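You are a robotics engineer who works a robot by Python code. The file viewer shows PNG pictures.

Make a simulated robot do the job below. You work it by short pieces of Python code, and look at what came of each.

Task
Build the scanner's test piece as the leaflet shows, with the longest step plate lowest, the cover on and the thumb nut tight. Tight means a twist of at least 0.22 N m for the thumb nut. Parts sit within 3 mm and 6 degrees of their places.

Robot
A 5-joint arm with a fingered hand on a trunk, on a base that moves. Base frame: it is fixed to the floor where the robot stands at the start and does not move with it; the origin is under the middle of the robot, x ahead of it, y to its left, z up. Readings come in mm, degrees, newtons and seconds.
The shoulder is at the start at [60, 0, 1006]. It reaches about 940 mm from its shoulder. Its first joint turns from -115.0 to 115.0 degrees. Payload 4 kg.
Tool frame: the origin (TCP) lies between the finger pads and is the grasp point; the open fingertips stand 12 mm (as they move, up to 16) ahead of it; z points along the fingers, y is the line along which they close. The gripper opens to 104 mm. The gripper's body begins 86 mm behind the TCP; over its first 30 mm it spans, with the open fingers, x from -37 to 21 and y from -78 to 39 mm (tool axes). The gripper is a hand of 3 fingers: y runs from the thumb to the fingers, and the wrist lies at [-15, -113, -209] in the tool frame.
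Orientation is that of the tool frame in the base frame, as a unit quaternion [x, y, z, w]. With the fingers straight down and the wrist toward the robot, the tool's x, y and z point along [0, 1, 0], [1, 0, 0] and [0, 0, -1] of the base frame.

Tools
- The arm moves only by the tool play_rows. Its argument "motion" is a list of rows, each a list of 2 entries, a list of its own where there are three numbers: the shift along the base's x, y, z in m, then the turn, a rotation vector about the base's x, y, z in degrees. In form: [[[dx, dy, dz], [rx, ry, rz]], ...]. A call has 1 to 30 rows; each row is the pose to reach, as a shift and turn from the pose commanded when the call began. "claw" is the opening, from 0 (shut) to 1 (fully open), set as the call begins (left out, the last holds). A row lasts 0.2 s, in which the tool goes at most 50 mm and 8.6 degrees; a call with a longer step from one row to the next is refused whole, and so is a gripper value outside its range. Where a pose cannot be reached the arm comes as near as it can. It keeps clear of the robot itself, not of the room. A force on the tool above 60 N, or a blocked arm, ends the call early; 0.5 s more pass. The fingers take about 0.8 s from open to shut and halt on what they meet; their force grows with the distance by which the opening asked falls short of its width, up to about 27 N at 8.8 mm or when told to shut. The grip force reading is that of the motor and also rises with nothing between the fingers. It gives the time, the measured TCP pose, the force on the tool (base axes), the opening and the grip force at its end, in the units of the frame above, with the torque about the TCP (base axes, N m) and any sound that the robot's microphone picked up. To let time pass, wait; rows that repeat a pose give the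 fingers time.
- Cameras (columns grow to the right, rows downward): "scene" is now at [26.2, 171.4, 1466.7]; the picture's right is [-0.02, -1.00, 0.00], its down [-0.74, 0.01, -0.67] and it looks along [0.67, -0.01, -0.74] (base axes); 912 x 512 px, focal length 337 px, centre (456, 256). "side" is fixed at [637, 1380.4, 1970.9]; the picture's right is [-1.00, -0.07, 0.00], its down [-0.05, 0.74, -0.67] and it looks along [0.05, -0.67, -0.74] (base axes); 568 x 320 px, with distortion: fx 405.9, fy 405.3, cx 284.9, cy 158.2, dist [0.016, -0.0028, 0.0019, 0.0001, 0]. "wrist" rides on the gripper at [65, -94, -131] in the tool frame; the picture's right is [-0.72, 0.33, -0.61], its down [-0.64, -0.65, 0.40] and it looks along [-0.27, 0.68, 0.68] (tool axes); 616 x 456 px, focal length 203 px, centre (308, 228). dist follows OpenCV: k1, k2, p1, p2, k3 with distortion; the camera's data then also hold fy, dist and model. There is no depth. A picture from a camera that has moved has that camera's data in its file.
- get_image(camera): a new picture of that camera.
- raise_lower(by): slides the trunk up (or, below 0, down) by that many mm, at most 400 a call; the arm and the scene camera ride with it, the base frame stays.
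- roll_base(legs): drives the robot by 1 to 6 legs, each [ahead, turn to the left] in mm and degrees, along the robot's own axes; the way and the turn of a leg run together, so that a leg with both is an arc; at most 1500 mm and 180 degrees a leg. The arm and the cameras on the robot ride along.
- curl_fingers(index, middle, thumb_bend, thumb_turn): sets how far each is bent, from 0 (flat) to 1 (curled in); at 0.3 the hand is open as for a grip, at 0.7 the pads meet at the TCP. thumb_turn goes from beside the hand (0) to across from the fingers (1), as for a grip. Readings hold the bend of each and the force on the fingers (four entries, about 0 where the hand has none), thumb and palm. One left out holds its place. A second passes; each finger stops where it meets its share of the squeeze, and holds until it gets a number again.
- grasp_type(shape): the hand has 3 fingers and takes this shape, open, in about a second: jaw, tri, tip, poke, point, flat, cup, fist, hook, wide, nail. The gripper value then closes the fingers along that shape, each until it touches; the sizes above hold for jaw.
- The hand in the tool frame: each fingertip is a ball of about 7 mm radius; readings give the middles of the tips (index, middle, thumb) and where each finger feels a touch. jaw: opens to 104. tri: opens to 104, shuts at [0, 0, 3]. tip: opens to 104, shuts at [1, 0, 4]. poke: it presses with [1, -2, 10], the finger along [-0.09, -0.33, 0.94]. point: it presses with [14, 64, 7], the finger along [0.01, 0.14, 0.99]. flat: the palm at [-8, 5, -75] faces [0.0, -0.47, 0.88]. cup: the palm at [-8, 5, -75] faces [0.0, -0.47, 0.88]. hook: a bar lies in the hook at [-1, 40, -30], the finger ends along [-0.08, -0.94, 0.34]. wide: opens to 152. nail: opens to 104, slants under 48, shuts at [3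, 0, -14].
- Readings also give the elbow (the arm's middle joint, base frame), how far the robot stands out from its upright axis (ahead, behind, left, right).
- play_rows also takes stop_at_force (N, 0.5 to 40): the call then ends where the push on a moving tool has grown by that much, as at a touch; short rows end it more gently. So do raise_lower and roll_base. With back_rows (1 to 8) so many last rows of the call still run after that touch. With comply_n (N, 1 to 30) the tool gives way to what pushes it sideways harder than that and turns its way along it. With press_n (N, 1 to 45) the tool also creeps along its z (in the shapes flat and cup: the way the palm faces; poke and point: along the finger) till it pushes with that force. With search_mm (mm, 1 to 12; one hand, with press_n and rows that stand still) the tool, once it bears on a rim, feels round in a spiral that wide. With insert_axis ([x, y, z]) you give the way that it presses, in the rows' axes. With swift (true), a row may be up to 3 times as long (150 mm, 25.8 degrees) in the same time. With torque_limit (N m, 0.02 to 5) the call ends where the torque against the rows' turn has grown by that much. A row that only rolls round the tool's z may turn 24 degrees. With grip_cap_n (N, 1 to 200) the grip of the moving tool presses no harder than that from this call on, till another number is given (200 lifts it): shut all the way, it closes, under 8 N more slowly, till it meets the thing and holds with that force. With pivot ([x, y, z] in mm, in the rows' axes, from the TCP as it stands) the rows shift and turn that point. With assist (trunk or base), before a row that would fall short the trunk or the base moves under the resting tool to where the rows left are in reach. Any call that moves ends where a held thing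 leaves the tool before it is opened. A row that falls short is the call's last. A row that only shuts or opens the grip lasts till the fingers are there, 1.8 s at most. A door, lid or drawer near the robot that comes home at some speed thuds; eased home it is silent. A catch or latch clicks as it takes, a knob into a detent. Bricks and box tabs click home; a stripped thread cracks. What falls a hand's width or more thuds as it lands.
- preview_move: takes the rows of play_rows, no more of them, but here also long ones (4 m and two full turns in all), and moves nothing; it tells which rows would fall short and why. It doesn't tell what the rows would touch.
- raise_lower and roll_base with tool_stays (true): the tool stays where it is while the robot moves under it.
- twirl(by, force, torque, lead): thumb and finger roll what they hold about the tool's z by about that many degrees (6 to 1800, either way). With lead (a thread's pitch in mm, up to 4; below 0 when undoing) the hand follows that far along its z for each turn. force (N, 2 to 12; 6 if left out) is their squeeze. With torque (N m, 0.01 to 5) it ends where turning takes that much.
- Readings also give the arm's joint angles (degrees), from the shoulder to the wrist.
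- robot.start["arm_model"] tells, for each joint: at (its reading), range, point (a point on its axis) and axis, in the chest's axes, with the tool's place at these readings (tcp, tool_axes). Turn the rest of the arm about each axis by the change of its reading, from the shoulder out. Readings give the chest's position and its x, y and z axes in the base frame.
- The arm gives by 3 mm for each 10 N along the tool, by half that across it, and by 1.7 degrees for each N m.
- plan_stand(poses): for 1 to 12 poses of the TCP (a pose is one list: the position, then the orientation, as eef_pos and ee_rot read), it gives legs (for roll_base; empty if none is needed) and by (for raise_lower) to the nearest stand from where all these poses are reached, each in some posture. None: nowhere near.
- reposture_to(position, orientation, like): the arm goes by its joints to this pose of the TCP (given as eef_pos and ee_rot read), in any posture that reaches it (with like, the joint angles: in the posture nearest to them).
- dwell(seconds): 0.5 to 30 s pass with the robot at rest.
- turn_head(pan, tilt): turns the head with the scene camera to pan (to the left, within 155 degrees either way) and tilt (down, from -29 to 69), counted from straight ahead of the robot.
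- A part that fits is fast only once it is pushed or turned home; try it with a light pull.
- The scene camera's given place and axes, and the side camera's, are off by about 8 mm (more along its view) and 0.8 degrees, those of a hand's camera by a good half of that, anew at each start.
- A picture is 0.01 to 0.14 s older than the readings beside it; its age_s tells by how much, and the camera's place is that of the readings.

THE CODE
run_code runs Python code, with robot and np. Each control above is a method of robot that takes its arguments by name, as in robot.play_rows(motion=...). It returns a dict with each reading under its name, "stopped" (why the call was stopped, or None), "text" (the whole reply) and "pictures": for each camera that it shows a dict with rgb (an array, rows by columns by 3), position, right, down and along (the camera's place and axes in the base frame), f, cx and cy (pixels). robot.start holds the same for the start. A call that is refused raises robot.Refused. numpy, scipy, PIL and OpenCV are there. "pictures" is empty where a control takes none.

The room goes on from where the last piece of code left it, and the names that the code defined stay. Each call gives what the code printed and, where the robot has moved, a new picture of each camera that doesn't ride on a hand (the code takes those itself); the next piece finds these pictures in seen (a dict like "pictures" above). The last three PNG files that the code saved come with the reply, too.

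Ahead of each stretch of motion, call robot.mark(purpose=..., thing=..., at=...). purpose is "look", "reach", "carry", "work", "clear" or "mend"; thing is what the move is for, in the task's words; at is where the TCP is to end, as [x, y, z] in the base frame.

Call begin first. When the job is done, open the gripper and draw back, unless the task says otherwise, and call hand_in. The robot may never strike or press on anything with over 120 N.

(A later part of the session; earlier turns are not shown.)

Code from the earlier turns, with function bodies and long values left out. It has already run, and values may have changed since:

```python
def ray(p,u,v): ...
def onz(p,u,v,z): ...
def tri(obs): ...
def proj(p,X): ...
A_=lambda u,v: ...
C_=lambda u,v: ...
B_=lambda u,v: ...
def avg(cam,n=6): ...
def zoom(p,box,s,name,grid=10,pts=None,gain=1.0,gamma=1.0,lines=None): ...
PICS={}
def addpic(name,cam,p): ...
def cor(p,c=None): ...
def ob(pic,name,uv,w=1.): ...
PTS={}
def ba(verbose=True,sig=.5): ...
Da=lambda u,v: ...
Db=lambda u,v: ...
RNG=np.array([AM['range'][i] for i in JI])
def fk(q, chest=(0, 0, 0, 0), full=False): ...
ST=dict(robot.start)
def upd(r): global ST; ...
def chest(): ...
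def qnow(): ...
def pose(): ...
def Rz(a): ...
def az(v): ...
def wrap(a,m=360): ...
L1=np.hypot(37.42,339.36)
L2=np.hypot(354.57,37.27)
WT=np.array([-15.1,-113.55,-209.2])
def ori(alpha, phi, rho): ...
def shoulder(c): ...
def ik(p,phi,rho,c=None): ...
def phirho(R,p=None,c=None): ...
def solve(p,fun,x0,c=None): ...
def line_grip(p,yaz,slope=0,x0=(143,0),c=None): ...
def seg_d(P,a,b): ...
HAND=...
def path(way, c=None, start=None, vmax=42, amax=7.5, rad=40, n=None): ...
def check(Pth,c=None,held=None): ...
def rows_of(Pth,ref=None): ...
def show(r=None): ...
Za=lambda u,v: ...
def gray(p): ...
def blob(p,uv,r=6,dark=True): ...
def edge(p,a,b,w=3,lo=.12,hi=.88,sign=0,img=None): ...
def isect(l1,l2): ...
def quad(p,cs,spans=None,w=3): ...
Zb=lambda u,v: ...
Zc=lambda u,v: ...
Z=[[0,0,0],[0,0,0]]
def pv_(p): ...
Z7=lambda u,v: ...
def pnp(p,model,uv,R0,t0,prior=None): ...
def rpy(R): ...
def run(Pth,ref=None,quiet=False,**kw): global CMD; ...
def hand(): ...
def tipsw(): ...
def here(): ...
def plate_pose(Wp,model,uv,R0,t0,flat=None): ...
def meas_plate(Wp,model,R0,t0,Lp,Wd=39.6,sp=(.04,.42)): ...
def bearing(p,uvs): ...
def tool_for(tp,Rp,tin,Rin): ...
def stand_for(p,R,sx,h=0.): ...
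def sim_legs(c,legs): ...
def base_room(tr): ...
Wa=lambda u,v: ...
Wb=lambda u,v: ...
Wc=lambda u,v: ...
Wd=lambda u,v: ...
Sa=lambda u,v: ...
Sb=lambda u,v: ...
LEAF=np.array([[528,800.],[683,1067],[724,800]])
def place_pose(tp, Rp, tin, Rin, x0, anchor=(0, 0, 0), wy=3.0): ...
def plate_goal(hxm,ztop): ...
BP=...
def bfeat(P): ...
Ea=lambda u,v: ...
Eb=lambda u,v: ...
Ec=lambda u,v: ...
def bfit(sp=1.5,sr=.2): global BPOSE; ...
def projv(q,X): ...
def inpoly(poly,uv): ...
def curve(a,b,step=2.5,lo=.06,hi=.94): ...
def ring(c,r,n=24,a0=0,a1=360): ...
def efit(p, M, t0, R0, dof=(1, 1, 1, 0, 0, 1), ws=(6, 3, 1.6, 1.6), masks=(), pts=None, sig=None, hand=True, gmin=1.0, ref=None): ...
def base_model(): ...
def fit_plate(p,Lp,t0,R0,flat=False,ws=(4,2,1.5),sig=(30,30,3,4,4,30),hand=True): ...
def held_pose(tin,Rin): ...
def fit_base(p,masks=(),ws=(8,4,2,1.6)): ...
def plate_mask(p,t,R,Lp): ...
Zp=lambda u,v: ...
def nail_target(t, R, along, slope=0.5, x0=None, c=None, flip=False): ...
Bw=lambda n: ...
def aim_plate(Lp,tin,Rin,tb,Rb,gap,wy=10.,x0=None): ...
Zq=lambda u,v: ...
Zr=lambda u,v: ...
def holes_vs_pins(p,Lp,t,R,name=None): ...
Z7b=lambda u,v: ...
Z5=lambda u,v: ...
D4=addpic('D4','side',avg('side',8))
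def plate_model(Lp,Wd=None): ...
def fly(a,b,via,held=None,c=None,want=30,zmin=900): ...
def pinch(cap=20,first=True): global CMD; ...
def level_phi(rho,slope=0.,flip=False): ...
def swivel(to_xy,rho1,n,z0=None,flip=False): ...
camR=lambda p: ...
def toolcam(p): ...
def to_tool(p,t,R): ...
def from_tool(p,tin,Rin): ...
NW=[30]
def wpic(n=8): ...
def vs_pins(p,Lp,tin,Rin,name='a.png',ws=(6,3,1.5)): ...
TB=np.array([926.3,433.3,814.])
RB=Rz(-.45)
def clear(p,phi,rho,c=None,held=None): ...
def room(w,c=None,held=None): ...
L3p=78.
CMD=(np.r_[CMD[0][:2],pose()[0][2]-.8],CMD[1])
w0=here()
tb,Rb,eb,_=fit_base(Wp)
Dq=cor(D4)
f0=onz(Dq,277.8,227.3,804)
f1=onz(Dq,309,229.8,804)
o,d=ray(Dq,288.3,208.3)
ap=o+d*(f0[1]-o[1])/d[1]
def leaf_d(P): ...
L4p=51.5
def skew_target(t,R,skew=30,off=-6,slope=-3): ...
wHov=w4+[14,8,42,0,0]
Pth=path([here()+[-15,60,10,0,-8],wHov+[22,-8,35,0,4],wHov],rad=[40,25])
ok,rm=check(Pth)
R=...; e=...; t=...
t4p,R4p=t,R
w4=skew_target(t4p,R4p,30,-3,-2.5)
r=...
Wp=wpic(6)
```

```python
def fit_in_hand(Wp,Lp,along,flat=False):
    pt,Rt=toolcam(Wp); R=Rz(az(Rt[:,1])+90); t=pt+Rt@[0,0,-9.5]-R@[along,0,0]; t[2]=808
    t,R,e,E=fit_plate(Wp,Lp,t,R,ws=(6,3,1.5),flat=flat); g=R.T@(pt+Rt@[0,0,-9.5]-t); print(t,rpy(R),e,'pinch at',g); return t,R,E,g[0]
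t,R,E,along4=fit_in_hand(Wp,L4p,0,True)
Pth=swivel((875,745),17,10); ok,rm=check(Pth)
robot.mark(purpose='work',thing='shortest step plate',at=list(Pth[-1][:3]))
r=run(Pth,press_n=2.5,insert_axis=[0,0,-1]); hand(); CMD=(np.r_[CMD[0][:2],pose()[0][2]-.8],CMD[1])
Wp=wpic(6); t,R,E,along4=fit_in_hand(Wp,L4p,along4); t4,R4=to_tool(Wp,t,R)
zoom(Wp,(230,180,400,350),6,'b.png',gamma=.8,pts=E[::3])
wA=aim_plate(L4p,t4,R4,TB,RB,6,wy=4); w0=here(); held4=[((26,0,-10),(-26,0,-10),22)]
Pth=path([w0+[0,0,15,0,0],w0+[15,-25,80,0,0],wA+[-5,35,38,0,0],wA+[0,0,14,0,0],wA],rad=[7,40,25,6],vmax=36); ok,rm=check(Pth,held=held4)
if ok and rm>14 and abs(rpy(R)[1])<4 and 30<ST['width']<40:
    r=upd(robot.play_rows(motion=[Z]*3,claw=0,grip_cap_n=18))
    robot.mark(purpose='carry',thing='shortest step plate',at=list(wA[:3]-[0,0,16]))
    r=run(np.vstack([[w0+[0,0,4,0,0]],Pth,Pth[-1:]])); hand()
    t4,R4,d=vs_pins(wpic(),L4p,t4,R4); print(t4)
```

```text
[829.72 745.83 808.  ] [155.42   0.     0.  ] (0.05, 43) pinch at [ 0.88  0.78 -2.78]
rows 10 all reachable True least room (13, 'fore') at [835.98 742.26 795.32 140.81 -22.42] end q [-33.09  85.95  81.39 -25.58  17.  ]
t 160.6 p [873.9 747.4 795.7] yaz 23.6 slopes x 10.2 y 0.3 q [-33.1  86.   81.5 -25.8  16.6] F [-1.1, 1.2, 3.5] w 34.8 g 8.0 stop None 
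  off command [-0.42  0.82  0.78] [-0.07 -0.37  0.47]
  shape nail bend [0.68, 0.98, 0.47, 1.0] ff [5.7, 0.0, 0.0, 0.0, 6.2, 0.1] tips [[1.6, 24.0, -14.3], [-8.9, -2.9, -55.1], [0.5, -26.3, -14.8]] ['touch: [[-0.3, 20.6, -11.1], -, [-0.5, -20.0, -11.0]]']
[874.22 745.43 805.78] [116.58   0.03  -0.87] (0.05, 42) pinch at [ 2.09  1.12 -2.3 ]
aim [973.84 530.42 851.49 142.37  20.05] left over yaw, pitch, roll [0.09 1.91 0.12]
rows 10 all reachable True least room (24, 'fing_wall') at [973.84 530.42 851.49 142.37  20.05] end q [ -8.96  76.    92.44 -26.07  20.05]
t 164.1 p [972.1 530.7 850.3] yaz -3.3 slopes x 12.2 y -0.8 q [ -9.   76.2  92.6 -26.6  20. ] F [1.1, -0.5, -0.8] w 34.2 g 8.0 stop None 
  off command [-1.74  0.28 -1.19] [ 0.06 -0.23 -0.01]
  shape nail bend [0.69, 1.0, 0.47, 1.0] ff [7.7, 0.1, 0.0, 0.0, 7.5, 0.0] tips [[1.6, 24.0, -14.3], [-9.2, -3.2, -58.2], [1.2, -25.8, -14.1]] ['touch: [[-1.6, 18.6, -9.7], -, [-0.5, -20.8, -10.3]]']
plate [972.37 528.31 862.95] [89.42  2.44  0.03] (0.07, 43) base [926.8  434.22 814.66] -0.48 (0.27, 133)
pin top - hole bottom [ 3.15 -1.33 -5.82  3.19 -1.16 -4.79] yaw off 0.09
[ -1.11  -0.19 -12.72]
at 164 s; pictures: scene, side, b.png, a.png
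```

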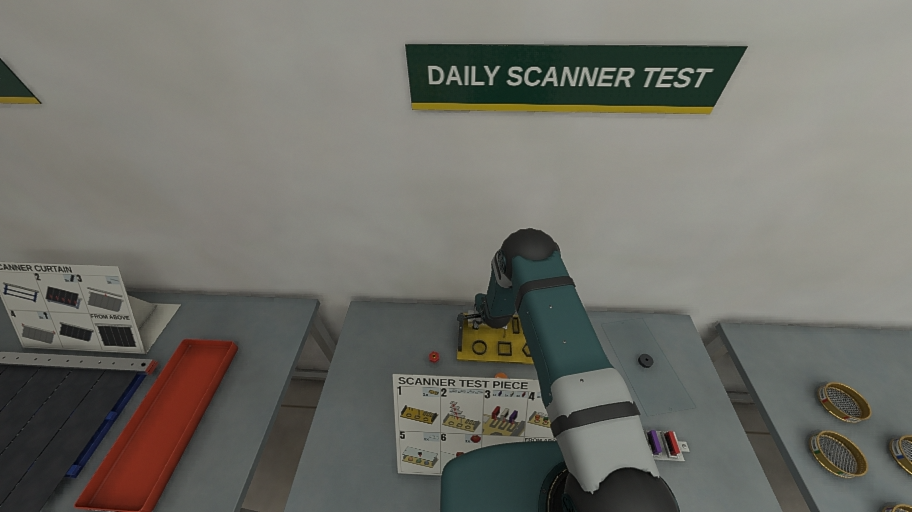

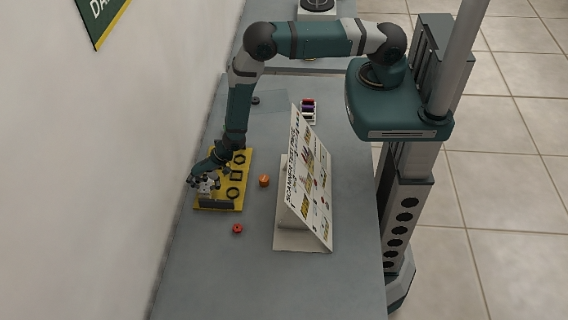

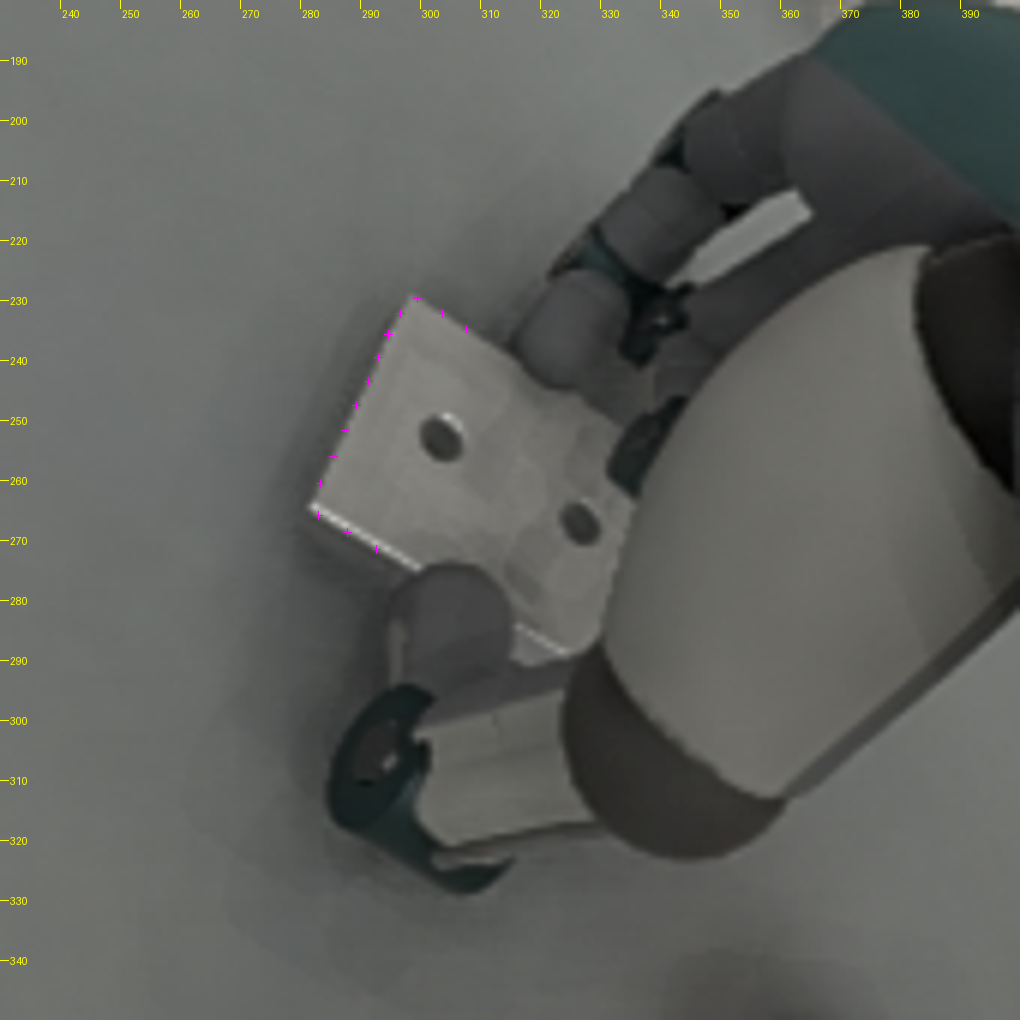

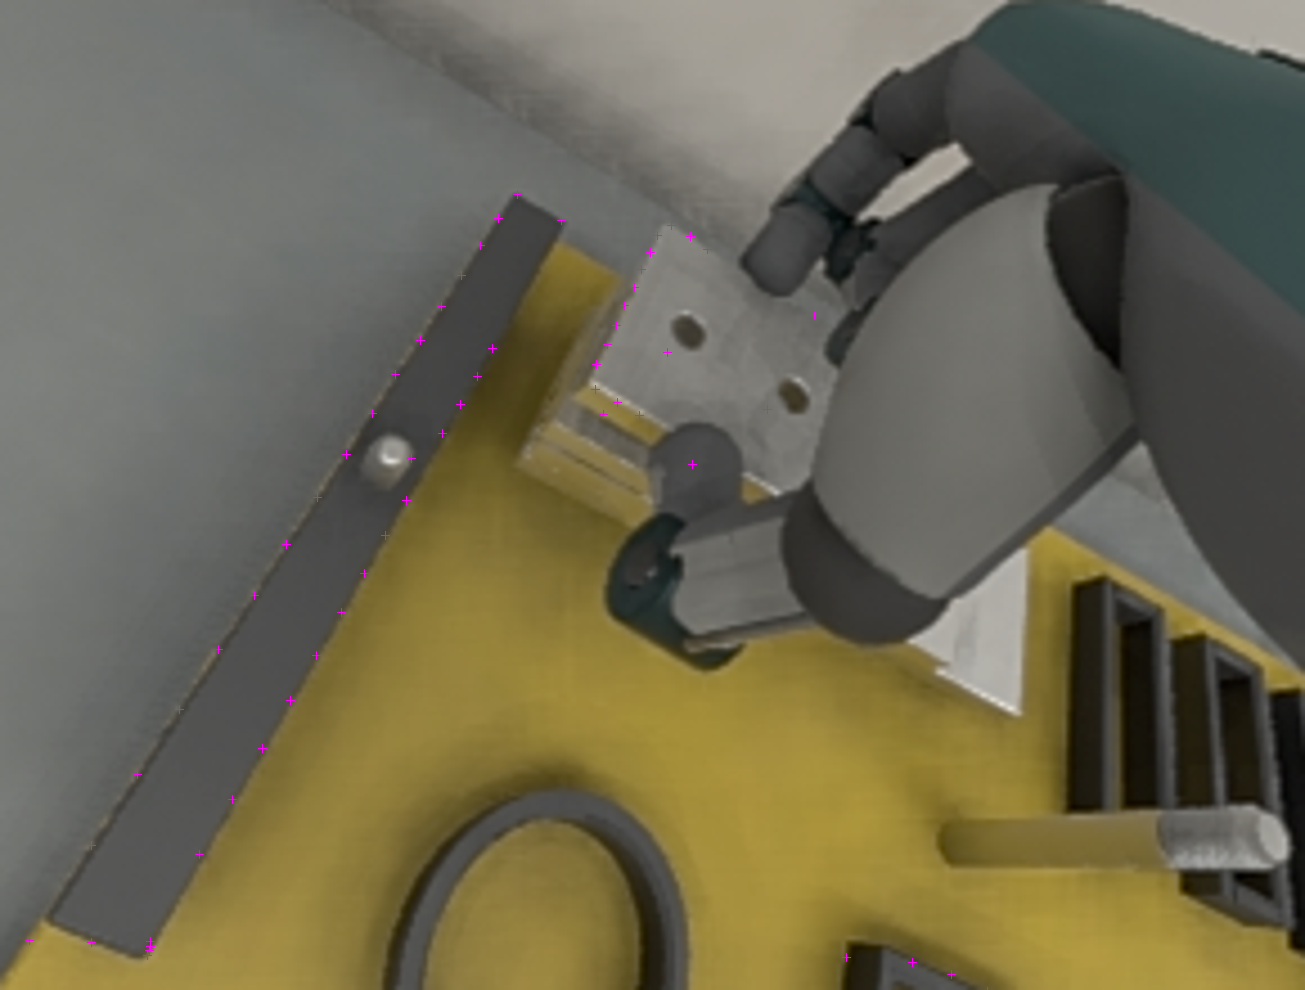

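```python
import inspect
print(CMD, here())
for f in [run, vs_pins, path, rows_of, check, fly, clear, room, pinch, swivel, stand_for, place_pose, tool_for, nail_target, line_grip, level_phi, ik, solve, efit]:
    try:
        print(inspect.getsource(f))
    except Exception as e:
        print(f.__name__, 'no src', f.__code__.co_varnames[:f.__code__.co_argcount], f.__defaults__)
```

```text
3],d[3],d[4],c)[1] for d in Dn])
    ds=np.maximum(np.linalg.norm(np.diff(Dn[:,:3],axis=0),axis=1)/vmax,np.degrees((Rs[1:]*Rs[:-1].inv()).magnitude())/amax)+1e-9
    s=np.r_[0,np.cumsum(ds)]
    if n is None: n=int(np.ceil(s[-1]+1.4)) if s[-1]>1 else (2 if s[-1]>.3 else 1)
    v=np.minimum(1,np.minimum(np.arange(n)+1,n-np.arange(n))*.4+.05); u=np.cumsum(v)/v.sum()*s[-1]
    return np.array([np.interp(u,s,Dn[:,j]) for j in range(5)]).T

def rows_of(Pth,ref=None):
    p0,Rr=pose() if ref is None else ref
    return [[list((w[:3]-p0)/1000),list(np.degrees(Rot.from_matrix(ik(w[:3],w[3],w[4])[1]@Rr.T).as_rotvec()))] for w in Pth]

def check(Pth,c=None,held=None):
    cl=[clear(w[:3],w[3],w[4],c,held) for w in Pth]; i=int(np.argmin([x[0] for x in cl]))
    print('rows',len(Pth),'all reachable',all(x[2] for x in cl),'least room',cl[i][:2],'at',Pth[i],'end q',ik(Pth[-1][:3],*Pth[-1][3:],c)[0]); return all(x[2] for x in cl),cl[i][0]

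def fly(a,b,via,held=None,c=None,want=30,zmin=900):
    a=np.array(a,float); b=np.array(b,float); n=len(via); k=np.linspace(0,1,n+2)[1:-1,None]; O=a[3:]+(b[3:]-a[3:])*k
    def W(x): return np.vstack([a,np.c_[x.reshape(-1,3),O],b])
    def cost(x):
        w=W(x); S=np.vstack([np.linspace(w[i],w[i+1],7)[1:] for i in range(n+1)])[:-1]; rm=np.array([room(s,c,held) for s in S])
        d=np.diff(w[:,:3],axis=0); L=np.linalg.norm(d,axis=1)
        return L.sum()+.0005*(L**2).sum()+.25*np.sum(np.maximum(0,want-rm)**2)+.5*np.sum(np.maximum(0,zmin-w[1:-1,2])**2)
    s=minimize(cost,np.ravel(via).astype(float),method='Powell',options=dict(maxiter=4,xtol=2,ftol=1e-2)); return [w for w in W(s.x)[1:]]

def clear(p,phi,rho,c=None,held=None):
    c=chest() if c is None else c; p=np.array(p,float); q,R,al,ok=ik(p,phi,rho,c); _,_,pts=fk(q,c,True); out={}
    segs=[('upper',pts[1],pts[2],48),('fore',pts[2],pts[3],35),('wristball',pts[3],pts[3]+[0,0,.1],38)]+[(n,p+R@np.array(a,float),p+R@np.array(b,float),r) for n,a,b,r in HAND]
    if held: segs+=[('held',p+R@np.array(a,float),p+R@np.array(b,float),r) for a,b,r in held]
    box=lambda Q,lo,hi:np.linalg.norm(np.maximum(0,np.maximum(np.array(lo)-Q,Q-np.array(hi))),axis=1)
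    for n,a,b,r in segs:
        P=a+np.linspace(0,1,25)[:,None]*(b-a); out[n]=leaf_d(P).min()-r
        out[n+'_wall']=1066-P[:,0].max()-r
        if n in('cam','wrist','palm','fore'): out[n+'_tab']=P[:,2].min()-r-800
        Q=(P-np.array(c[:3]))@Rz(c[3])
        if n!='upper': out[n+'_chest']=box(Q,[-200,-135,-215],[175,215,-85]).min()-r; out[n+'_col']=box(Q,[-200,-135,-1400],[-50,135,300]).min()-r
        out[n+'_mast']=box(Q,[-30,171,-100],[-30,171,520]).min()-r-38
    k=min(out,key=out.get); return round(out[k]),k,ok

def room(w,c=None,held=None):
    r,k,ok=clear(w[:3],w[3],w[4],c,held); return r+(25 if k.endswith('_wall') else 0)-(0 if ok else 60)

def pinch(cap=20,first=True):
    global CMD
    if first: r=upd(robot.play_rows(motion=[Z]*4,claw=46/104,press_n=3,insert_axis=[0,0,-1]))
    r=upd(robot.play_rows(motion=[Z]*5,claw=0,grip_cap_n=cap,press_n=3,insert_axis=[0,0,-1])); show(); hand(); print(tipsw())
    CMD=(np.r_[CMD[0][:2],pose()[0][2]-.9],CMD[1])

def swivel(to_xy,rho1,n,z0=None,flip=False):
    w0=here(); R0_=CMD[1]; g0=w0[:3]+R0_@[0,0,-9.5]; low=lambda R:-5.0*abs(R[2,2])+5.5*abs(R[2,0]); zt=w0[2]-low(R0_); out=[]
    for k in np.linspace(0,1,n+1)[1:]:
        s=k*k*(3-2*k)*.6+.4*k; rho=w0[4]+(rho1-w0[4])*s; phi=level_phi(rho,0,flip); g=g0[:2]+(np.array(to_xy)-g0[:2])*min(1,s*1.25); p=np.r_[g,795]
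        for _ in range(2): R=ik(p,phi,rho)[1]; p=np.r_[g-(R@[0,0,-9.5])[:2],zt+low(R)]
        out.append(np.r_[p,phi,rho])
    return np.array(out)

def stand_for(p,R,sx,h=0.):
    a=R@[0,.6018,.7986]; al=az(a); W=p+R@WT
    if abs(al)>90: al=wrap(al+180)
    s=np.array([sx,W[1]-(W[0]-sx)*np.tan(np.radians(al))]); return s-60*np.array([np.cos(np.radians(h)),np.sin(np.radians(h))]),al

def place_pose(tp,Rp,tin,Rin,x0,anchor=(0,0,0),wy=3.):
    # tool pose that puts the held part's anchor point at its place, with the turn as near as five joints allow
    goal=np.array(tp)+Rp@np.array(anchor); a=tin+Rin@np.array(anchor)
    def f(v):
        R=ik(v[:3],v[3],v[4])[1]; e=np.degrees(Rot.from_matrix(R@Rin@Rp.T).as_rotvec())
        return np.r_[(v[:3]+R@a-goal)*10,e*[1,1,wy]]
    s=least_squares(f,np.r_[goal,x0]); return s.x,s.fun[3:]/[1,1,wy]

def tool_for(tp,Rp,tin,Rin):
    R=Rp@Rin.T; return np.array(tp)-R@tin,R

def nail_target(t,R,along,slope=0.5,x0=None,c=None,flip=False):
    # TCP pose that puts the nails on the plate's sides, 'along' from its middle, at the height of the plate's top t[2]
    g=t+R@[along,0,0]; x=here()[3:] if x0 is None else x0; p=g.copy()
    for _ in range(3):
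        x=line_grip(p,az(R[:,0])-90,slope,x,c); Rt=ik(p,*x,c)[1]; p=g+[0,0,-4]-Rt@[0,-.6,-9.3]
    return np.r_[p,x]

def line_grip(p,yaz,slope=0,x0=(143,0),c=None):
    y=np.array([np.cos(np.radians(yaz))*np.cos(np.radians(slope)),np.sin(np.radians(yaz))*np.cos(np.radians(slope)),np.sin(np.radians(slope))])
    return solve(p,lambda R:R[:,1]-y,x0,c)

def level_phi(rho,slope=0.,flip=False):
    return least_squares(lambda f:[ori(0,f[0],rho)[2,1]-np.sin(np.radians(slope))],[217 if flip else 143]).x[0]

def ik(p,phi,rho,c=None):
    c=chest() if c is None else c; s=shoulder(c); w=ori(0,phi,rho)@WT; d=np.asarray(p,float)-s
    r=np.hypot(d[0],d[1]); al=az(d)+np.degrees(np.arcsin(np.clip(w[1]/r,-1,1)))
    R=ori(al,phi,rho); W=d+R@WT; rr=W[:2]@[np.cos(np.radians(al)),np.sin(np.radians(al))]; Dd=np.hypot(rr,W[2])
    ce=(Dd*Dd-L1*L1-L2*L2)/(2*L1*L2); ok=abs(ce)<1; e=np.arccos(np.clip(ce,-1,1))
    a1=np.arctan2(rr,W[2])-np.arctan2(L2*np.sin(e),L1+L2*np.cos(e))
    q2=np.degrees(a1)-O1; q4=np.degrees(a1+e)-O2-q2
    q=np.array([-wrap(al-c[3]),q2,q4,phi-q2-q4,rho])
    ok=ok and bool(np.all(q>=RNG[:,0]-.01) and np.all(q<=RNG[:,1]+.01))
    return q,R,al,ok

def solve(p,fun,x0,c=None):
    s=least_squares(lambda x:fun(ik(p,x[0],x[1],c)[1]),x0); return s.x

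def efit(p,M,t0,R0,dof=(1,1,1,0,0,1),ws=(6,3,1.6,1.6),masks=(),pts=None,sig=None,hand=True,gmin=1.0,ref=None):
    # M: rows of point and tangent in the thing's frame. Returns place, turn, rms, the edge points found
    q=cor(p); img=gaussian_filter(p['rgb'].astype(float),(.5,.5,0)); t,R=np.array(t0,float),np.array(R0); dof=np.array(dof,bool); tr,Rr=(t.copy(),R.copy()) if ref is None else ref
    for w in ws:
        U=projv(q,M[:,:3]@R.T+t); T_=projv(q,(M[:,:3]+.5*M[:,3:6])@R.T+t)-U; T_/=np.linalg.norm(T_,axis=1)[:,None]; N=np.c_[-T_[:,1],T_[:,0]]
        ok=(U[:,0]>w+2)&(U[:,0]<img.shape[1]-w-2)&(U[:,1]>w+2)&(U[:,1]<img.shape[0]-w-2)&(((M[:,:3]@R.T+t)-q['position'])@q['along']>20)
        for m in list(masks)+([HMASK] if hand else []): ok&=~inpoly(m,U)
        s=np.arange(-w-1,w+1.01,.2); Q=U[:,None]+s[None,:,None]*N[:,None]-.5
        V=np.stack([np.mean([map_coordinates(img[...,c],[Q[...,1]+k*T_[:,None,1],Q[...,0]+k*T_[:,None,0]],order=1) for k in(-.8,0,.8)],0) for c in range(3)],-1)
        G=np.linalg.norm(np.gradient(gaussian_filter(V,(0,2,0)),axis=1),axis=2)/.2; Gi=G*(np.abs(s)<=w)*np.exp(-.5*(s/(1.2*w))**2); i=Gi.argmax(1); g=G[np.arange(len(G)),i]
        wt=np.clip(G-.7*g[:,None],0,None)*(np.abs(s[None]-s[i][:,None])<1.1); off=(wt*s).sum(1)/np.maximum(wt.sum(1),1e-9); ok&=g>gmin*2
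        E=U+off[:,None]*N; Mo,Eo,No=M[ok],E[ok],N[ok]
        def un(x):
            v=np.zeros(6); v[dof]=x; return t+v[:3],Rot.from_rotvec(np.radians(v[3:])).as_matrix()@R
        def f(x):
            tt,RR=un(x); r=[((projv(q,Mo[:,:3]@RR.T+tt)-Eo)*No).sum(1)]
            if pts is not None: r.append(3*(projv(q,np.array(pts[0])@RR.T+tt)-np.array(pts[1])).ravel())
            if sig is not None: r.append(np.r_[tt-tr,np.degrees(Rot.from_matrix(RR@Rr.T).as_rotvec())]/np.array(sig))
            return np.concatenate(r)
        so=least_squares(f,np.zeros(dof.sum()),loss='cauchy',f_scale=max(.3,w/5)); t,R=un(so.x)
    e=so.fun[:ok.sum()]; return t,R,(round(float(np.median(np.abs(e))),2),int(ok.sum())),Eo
at 164 s; pictures: none, as the robot has not moved
```

```python
print(CMD, here())
print(HAND, WT, RNG, L1, L2)
```

```text
(array([973.84, 530.42, 851.49]), array([[ 0.06,  1.  , -0.01],
       [ 0.98, -0.06,  0.21],
       [ 0.21, -0.02, -0.98]])) [973.84 530.42 851.49 142.37  20.05]
[('wrist', array([ -15.1 , -113.55, -209.2 ]), (-8, -30, -105), 33), ('palm', (-8, -30, -105), (-3, 30, -65), 28), ('fing', (-3, 35, -60), (-2, 52, -5), 16), ('thumb', (0, -50, -80), (0, -52, -5), 15), ('cam', (20, -94, -160), (68, -98, -135), 20)] [ -15.1  -113.55 -209.2 ] [[-112.  112.]
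 [ -18.  155.]
 [   2.  147.]
 [-115.  115.]
 [-172.  172.]] 341.4168507850777 356.523404280841
at 164 s; pictures: none, as the robot has not moved
```

```python
w0=here(); d=np.array([2.8,-1.0,-1.5,0,0])
robot.mark(purpose='work',thing='shortest step plate',at=[float(w0[0]+2.8),float(w0[1]-1),833.5])
run([w0+d*k for k in (.7,1,1)])
t4,R4,d=vs_pins(wpic(),L4p,t4,R4)
```

```text
t 165.0 p [976.5 531.2 848.9] yaz -3.3 slopes x 12.1 y -0.9 q [ -8.8  76.6  91.7 -26.1  19.9] F [0.6, 0.5, 0.8] w 34.2 g 8.3 stop None 
  off command [-0.14  1.78 -1.09] [-0.02 -0.14  0.17]
plate [974.27 527.73 861.69] [89.71  2.84  0.12] (0.09, 43) base [925.76 434.2  814.25] -0.41 (0.24, 125)
pin top - hole bottom [ 0.15 -0.75 -5.06  0.1  -0.59 -3.86] yaw off -0.12
at 165 s; pictures: scene, side, a.png
```

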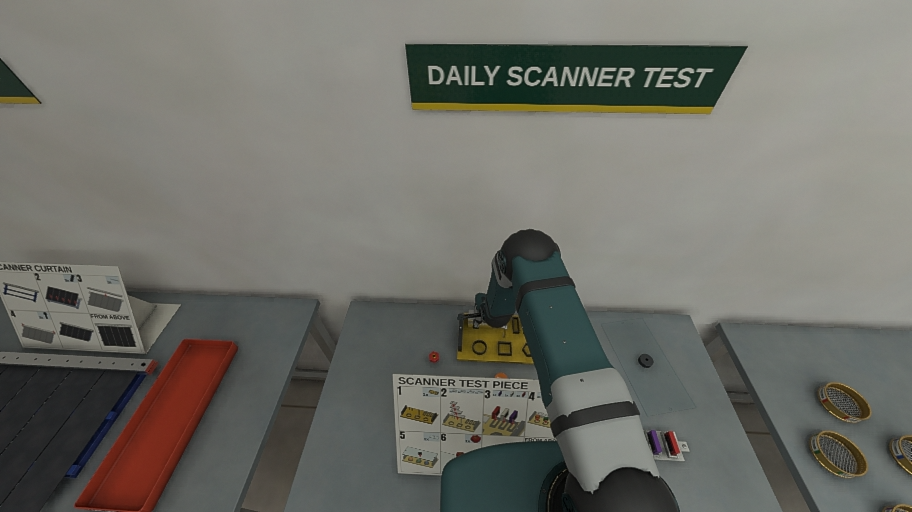

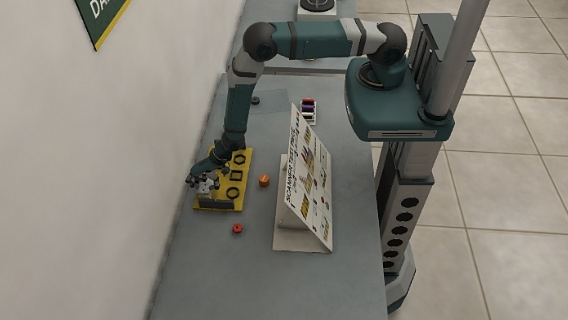

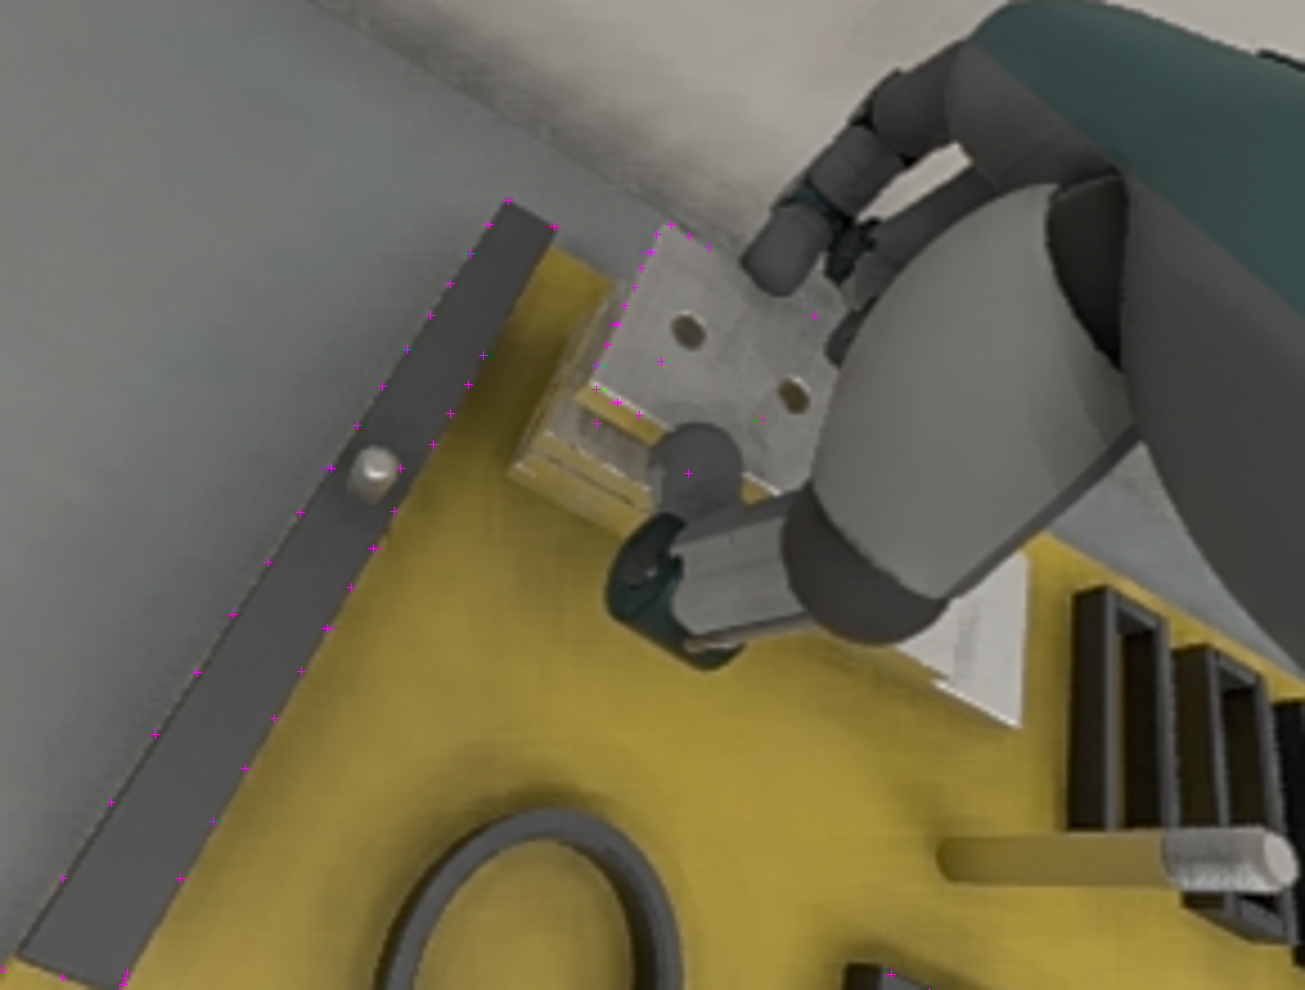

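```python
w0=here(); dd=np.array([-.15,-.45,0,0,0])
r=run([w0+dd+[0,0,-z,0,0] for z in (1.5,3.5,5.5,7.5,9.5,11.5,13.5,15,16.5,17.5)],stop_at_force=7); hand()
t4,R4,d=vs_pins(wpic(),L4p,t4,R4)
```

```text
t 167.5 p [975.4 529.7 833.9] yaz -3.3 slopes x 12.0 y -0.8 q [ -8.8  79.1  89.5 -26.3  19.8] F [-1.3, 0.1, 5.2] w 34.4 g 17.8 stop None 
  off command [-1.09  0.73  1.41] [-0.1  -0.22  0.2 ]
  shape nail bend [0.69, 1.0, 0.47, 1.0] ff [13.5, 0.0, 0.0, 0.0, 14.5, 0.1] tips [[1.6, 24.0, -14.3], [-9.2, -3.2, -58.2], [1.7, -25.4, -14.7]] ['touch: [[-1.4, 19.2, -8.9], -, [-0.7, -21.1, -9.4]]']
plate [975.27 526.9  846.43] [89.79  3.26  0.01] (0.1, 44) base [927.14 433.86 815.76] -0.36 (0.38, 106)
pin top - hole bottom [ 0.45 -0.28 11.62  0.38 -0.12 12.99] yaw off -0.15
at 168 s; pictures: scene, side, a.png
```

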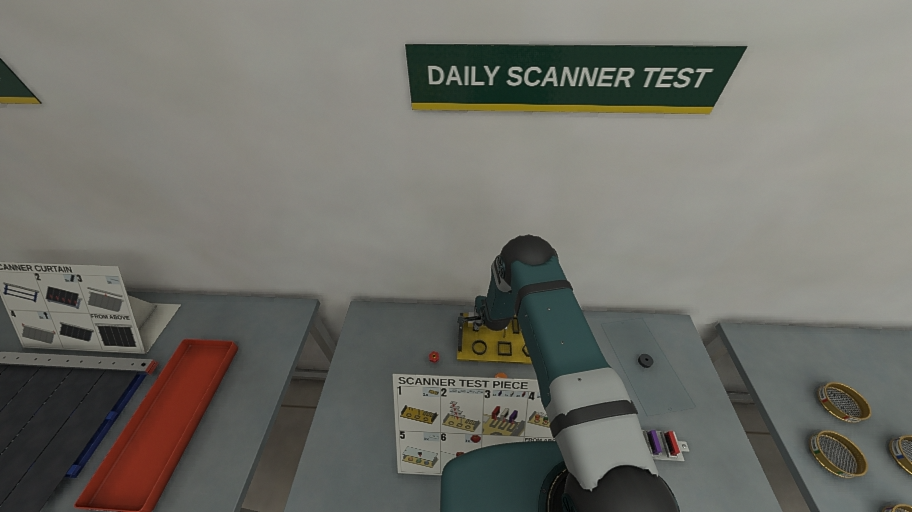

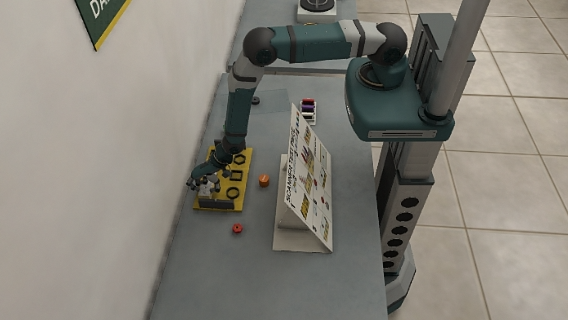

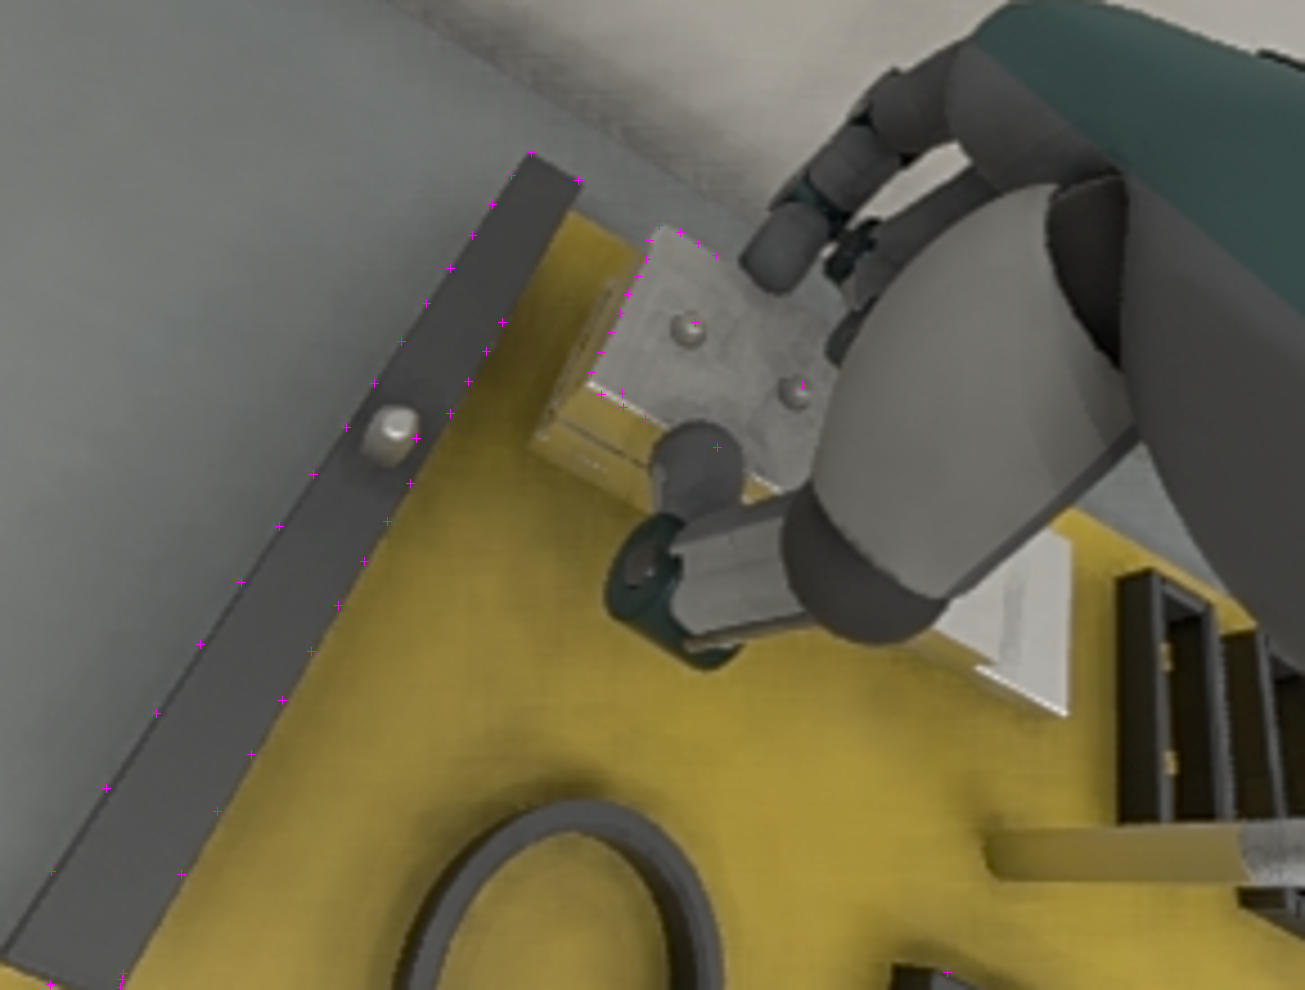

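```python
w0=here()
robot.mark(purpose='clear',thing='shortest step plate',at=[float(w0[0]-10),float(w0[1]-10),float(w0[2]+75)])
run([w0+[0,0,dz,0,0] for dz in (-.5,0,1,3)],claw=50/104)
run(path([w0+[0,0,35,0,0],w0+[-10,-10,78,0,-3]],start=here()))
p=wpic(); print(NW)
tb,Rb,eb,Eb_=fit_base(p); print(tb,az(Rb[:,0]),eb)
zoom(p,(150,150,560,456),3.2,'a.png',grid=20,gamma=.75)
s=addpic('S6','scene',avg('scene',8)); zoom(s,(600,400,720,480),10,'b.png',grid=10,gamma=.8)
```

```text
t 170.1 p [975.7 528.7 835.6] yaz -3.3 slopes x 12.0 y -0.8 q [ -8.8  78.8  89.9 -26.5  19.8] F [0.4, -1.0, -0.7] w 49.9 g 0.1 stop None 
  off command [-0.79 -0.27  0.11] [-0.1  -0.22  0.2 ]
t 171.4 p [966.2 519.8 911.3] yaz -1.4 slopes x 10.1 y -0.3 q [ -8.2  66.1 101.9 -25.8  16.7] F [0.2, -0.2, 0.0] w 49.9 g 0.0 stop None 
  off command [-0.29  0.83  0.81] [-0.26 -0.31  0.47]
[51]
[925.45 432.72 814.06] -0.5330244758323724 (0.2, 204)
at 171 s; pictures: scene, side, a.png, b.png
```

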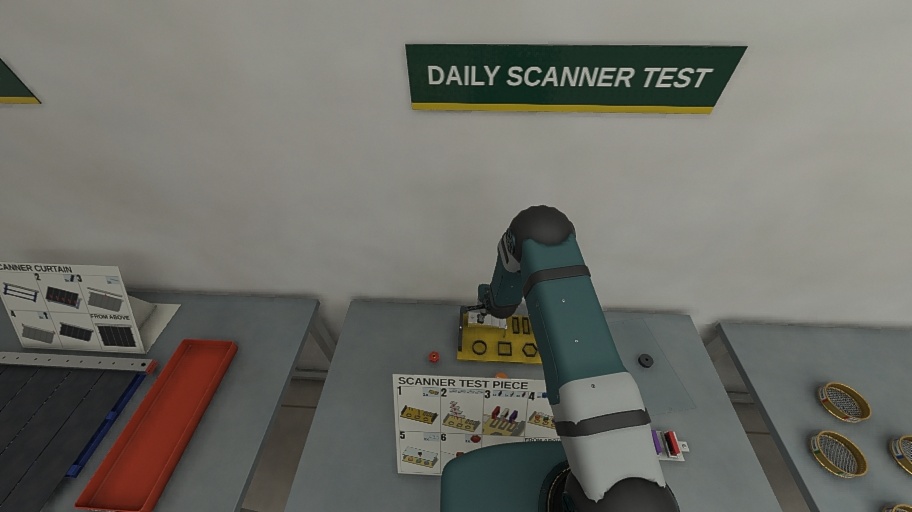

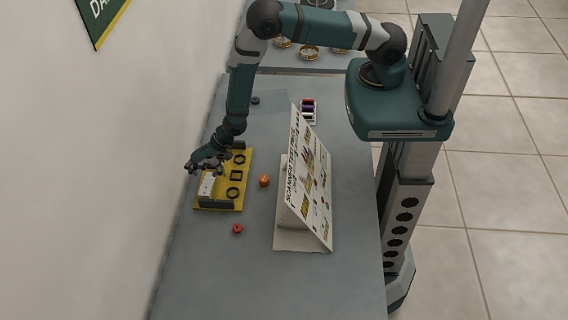

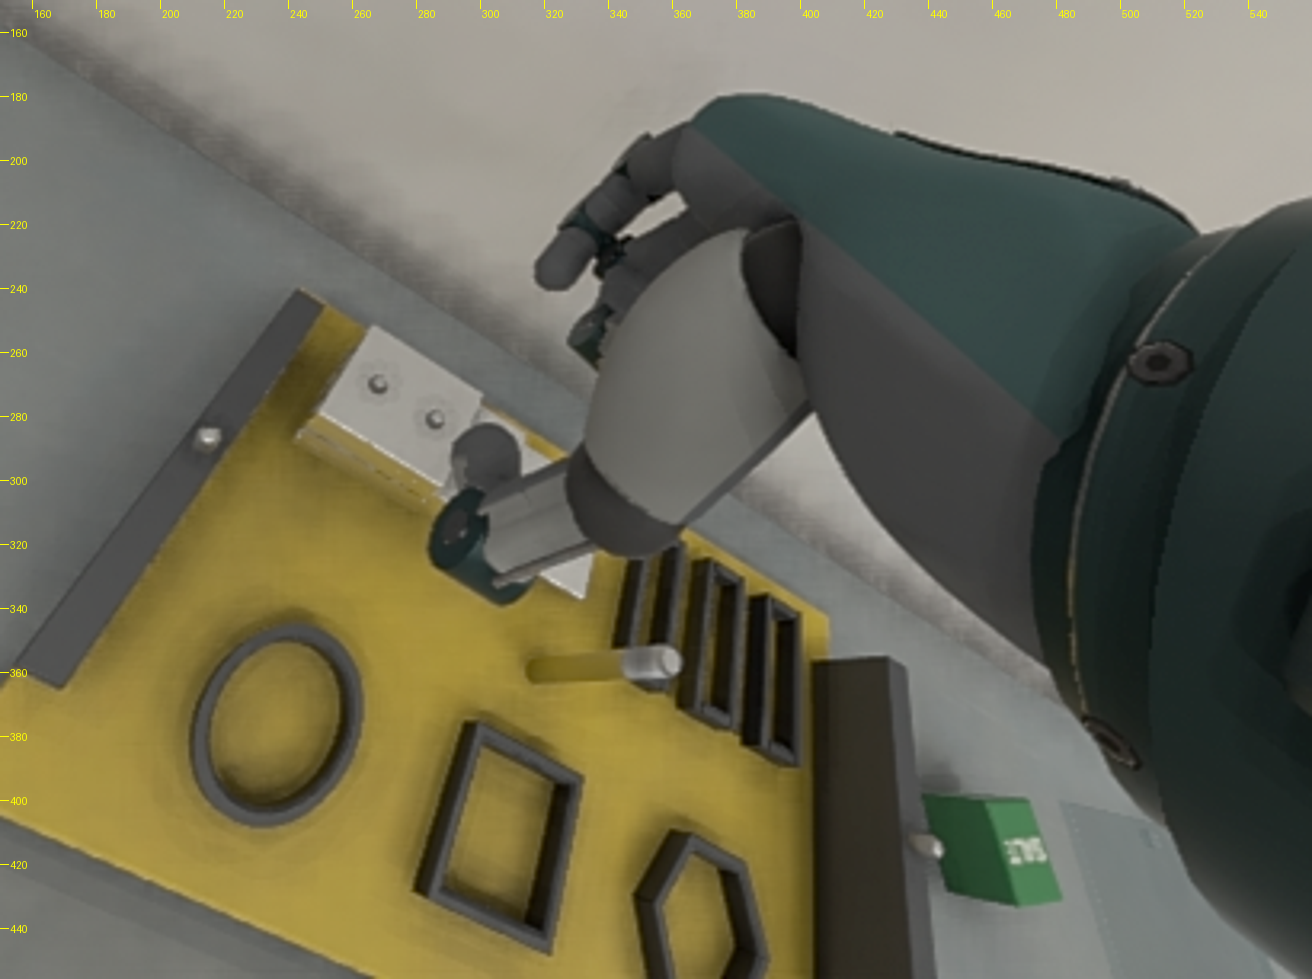

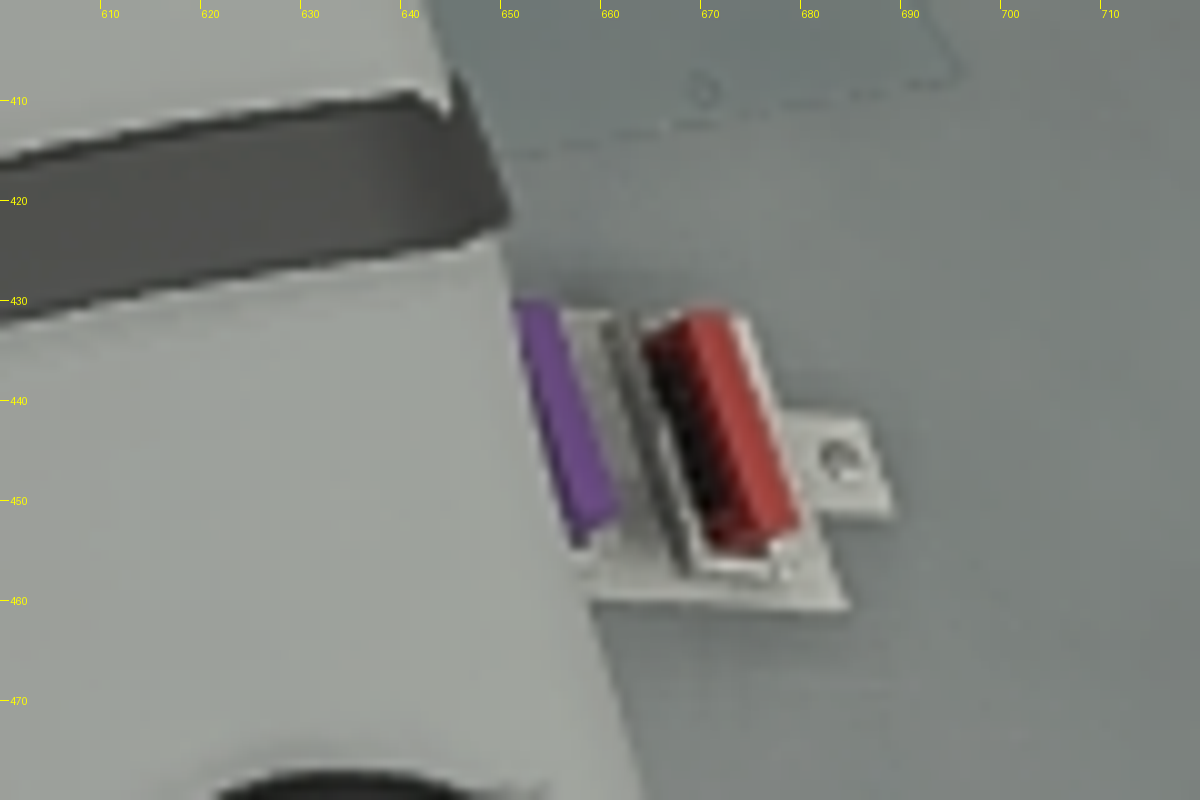

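```python
print(list(PICS.keys()))
for n in ['S0','W0','W1','W2','W3','W10','S3','S5']:
    if n in PICS:
        q=cor(PICS[n]); print(n,q['position'],proj(q,np.array([627,57,830.])), np.linalg.norm(q['position']-[627,57,830]))
u=proj(cor(PICS['S0']),np.array([627,57,830.])); zoom(PICS['S0'],(u[0]-45,u[1]-30,u[0]+45,u[1]+30),13,'a.png',grid=10,gamma=.8)
u=proj(cor(PICS['W10']),np.array([627,57,830.])); zoom(PICS['W10'],(u[0]-60,u[1]-45,u[0]+60,u[1]+45),10,'b.png',grid=10,gamma=.8)
print(BP)
```

```text
['S0', 'D0', 'W0', 'W1', 'S1', 'W2', 'S2', 'D2', 'W3', 'W4', 'W5', 'W6', 'W7', 'W8', 'W9', 'S3', 'W10', 'W11', 'W12', 'W13', 'W14', 'W15', 'W16', 'W17', 'W18', 'W19', 'W20', 'W21', 'W22', 'W23', 'W24', 'W25', 'W26', 'S4', 'D4', 'W27', 'S5', 'W28', 'W29', 'W30', 'W31', 'W32', 'W33', 'W34', 'W35', 'W36', 'W37', 'W38', 'W39', 'W40', 'W41', 'W42', 'W43', 'W44', 'W45', 'W46', 'W47', 'W48', 'W49', 'W50', 'W51', 'S6']
S0 [  21.31  174.82 1473.89] [500.45 247.21] 891.8157462604038
W0 [ 343.51  -85.72 1157.91] [ 27.33 110.87] 456.35508786074905
W1 [ 567.59  107.66 1029.89] [-33.78 427.47] 214.60015577775098
W2 [559.69 113.44 971.41] [-256.33  500.94] 166.47159782069332
W3 [597.52  83.13 977.61] [106.07 454.5 ] 152.77376059618555
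W10 [ 954.49  495.14 1311.43] [163.76 129.05] 728.6889566531595
S3 [ 375.    554.91 1817.88] [654.19 441.96] 1134.6050058206024
S5 [ 376.2   554.41 1817.89] [654.19 442.15] 1134.121573825958
{'a': np.float64(85.04296753818359), 'b': np.float64(149.8536141828715), 'wx': np.float64(59.9027025450526), 'wi': np.float64(136.81191693433513), 'wo': np.float64(148.12155630427407), 'wh': np.float64(38.93465288140875), 'wp': np.float64(48.15885233692758), 'sh': np.float64(74.35627691049179), 'px': np.float64(47.95566047704422), 'p1': np.float64(106.15164007893372), 'p2': np.float64(82.1984686585892), 'ph': np.float64(35.0210879343965), 'sx': np.float64(-44.91009362982232), 'sy': np.float64(79.82800737925831), 'sq': np.float64(21.320543909415594), 'kh': np.float64(11.160406781287026), 'tx0': np.float64(12.847952824034717), 'tx1': np.float64(71.37329423617246), 'ty': np.float64(-39.73164810749907), 'tp': np.float64(-34.25258743623979), 'tw': np.float64(10.155286687219675), 'th': np.float64(11.260390199660959)}
at 171 s; pictures: a.png, b.png
```

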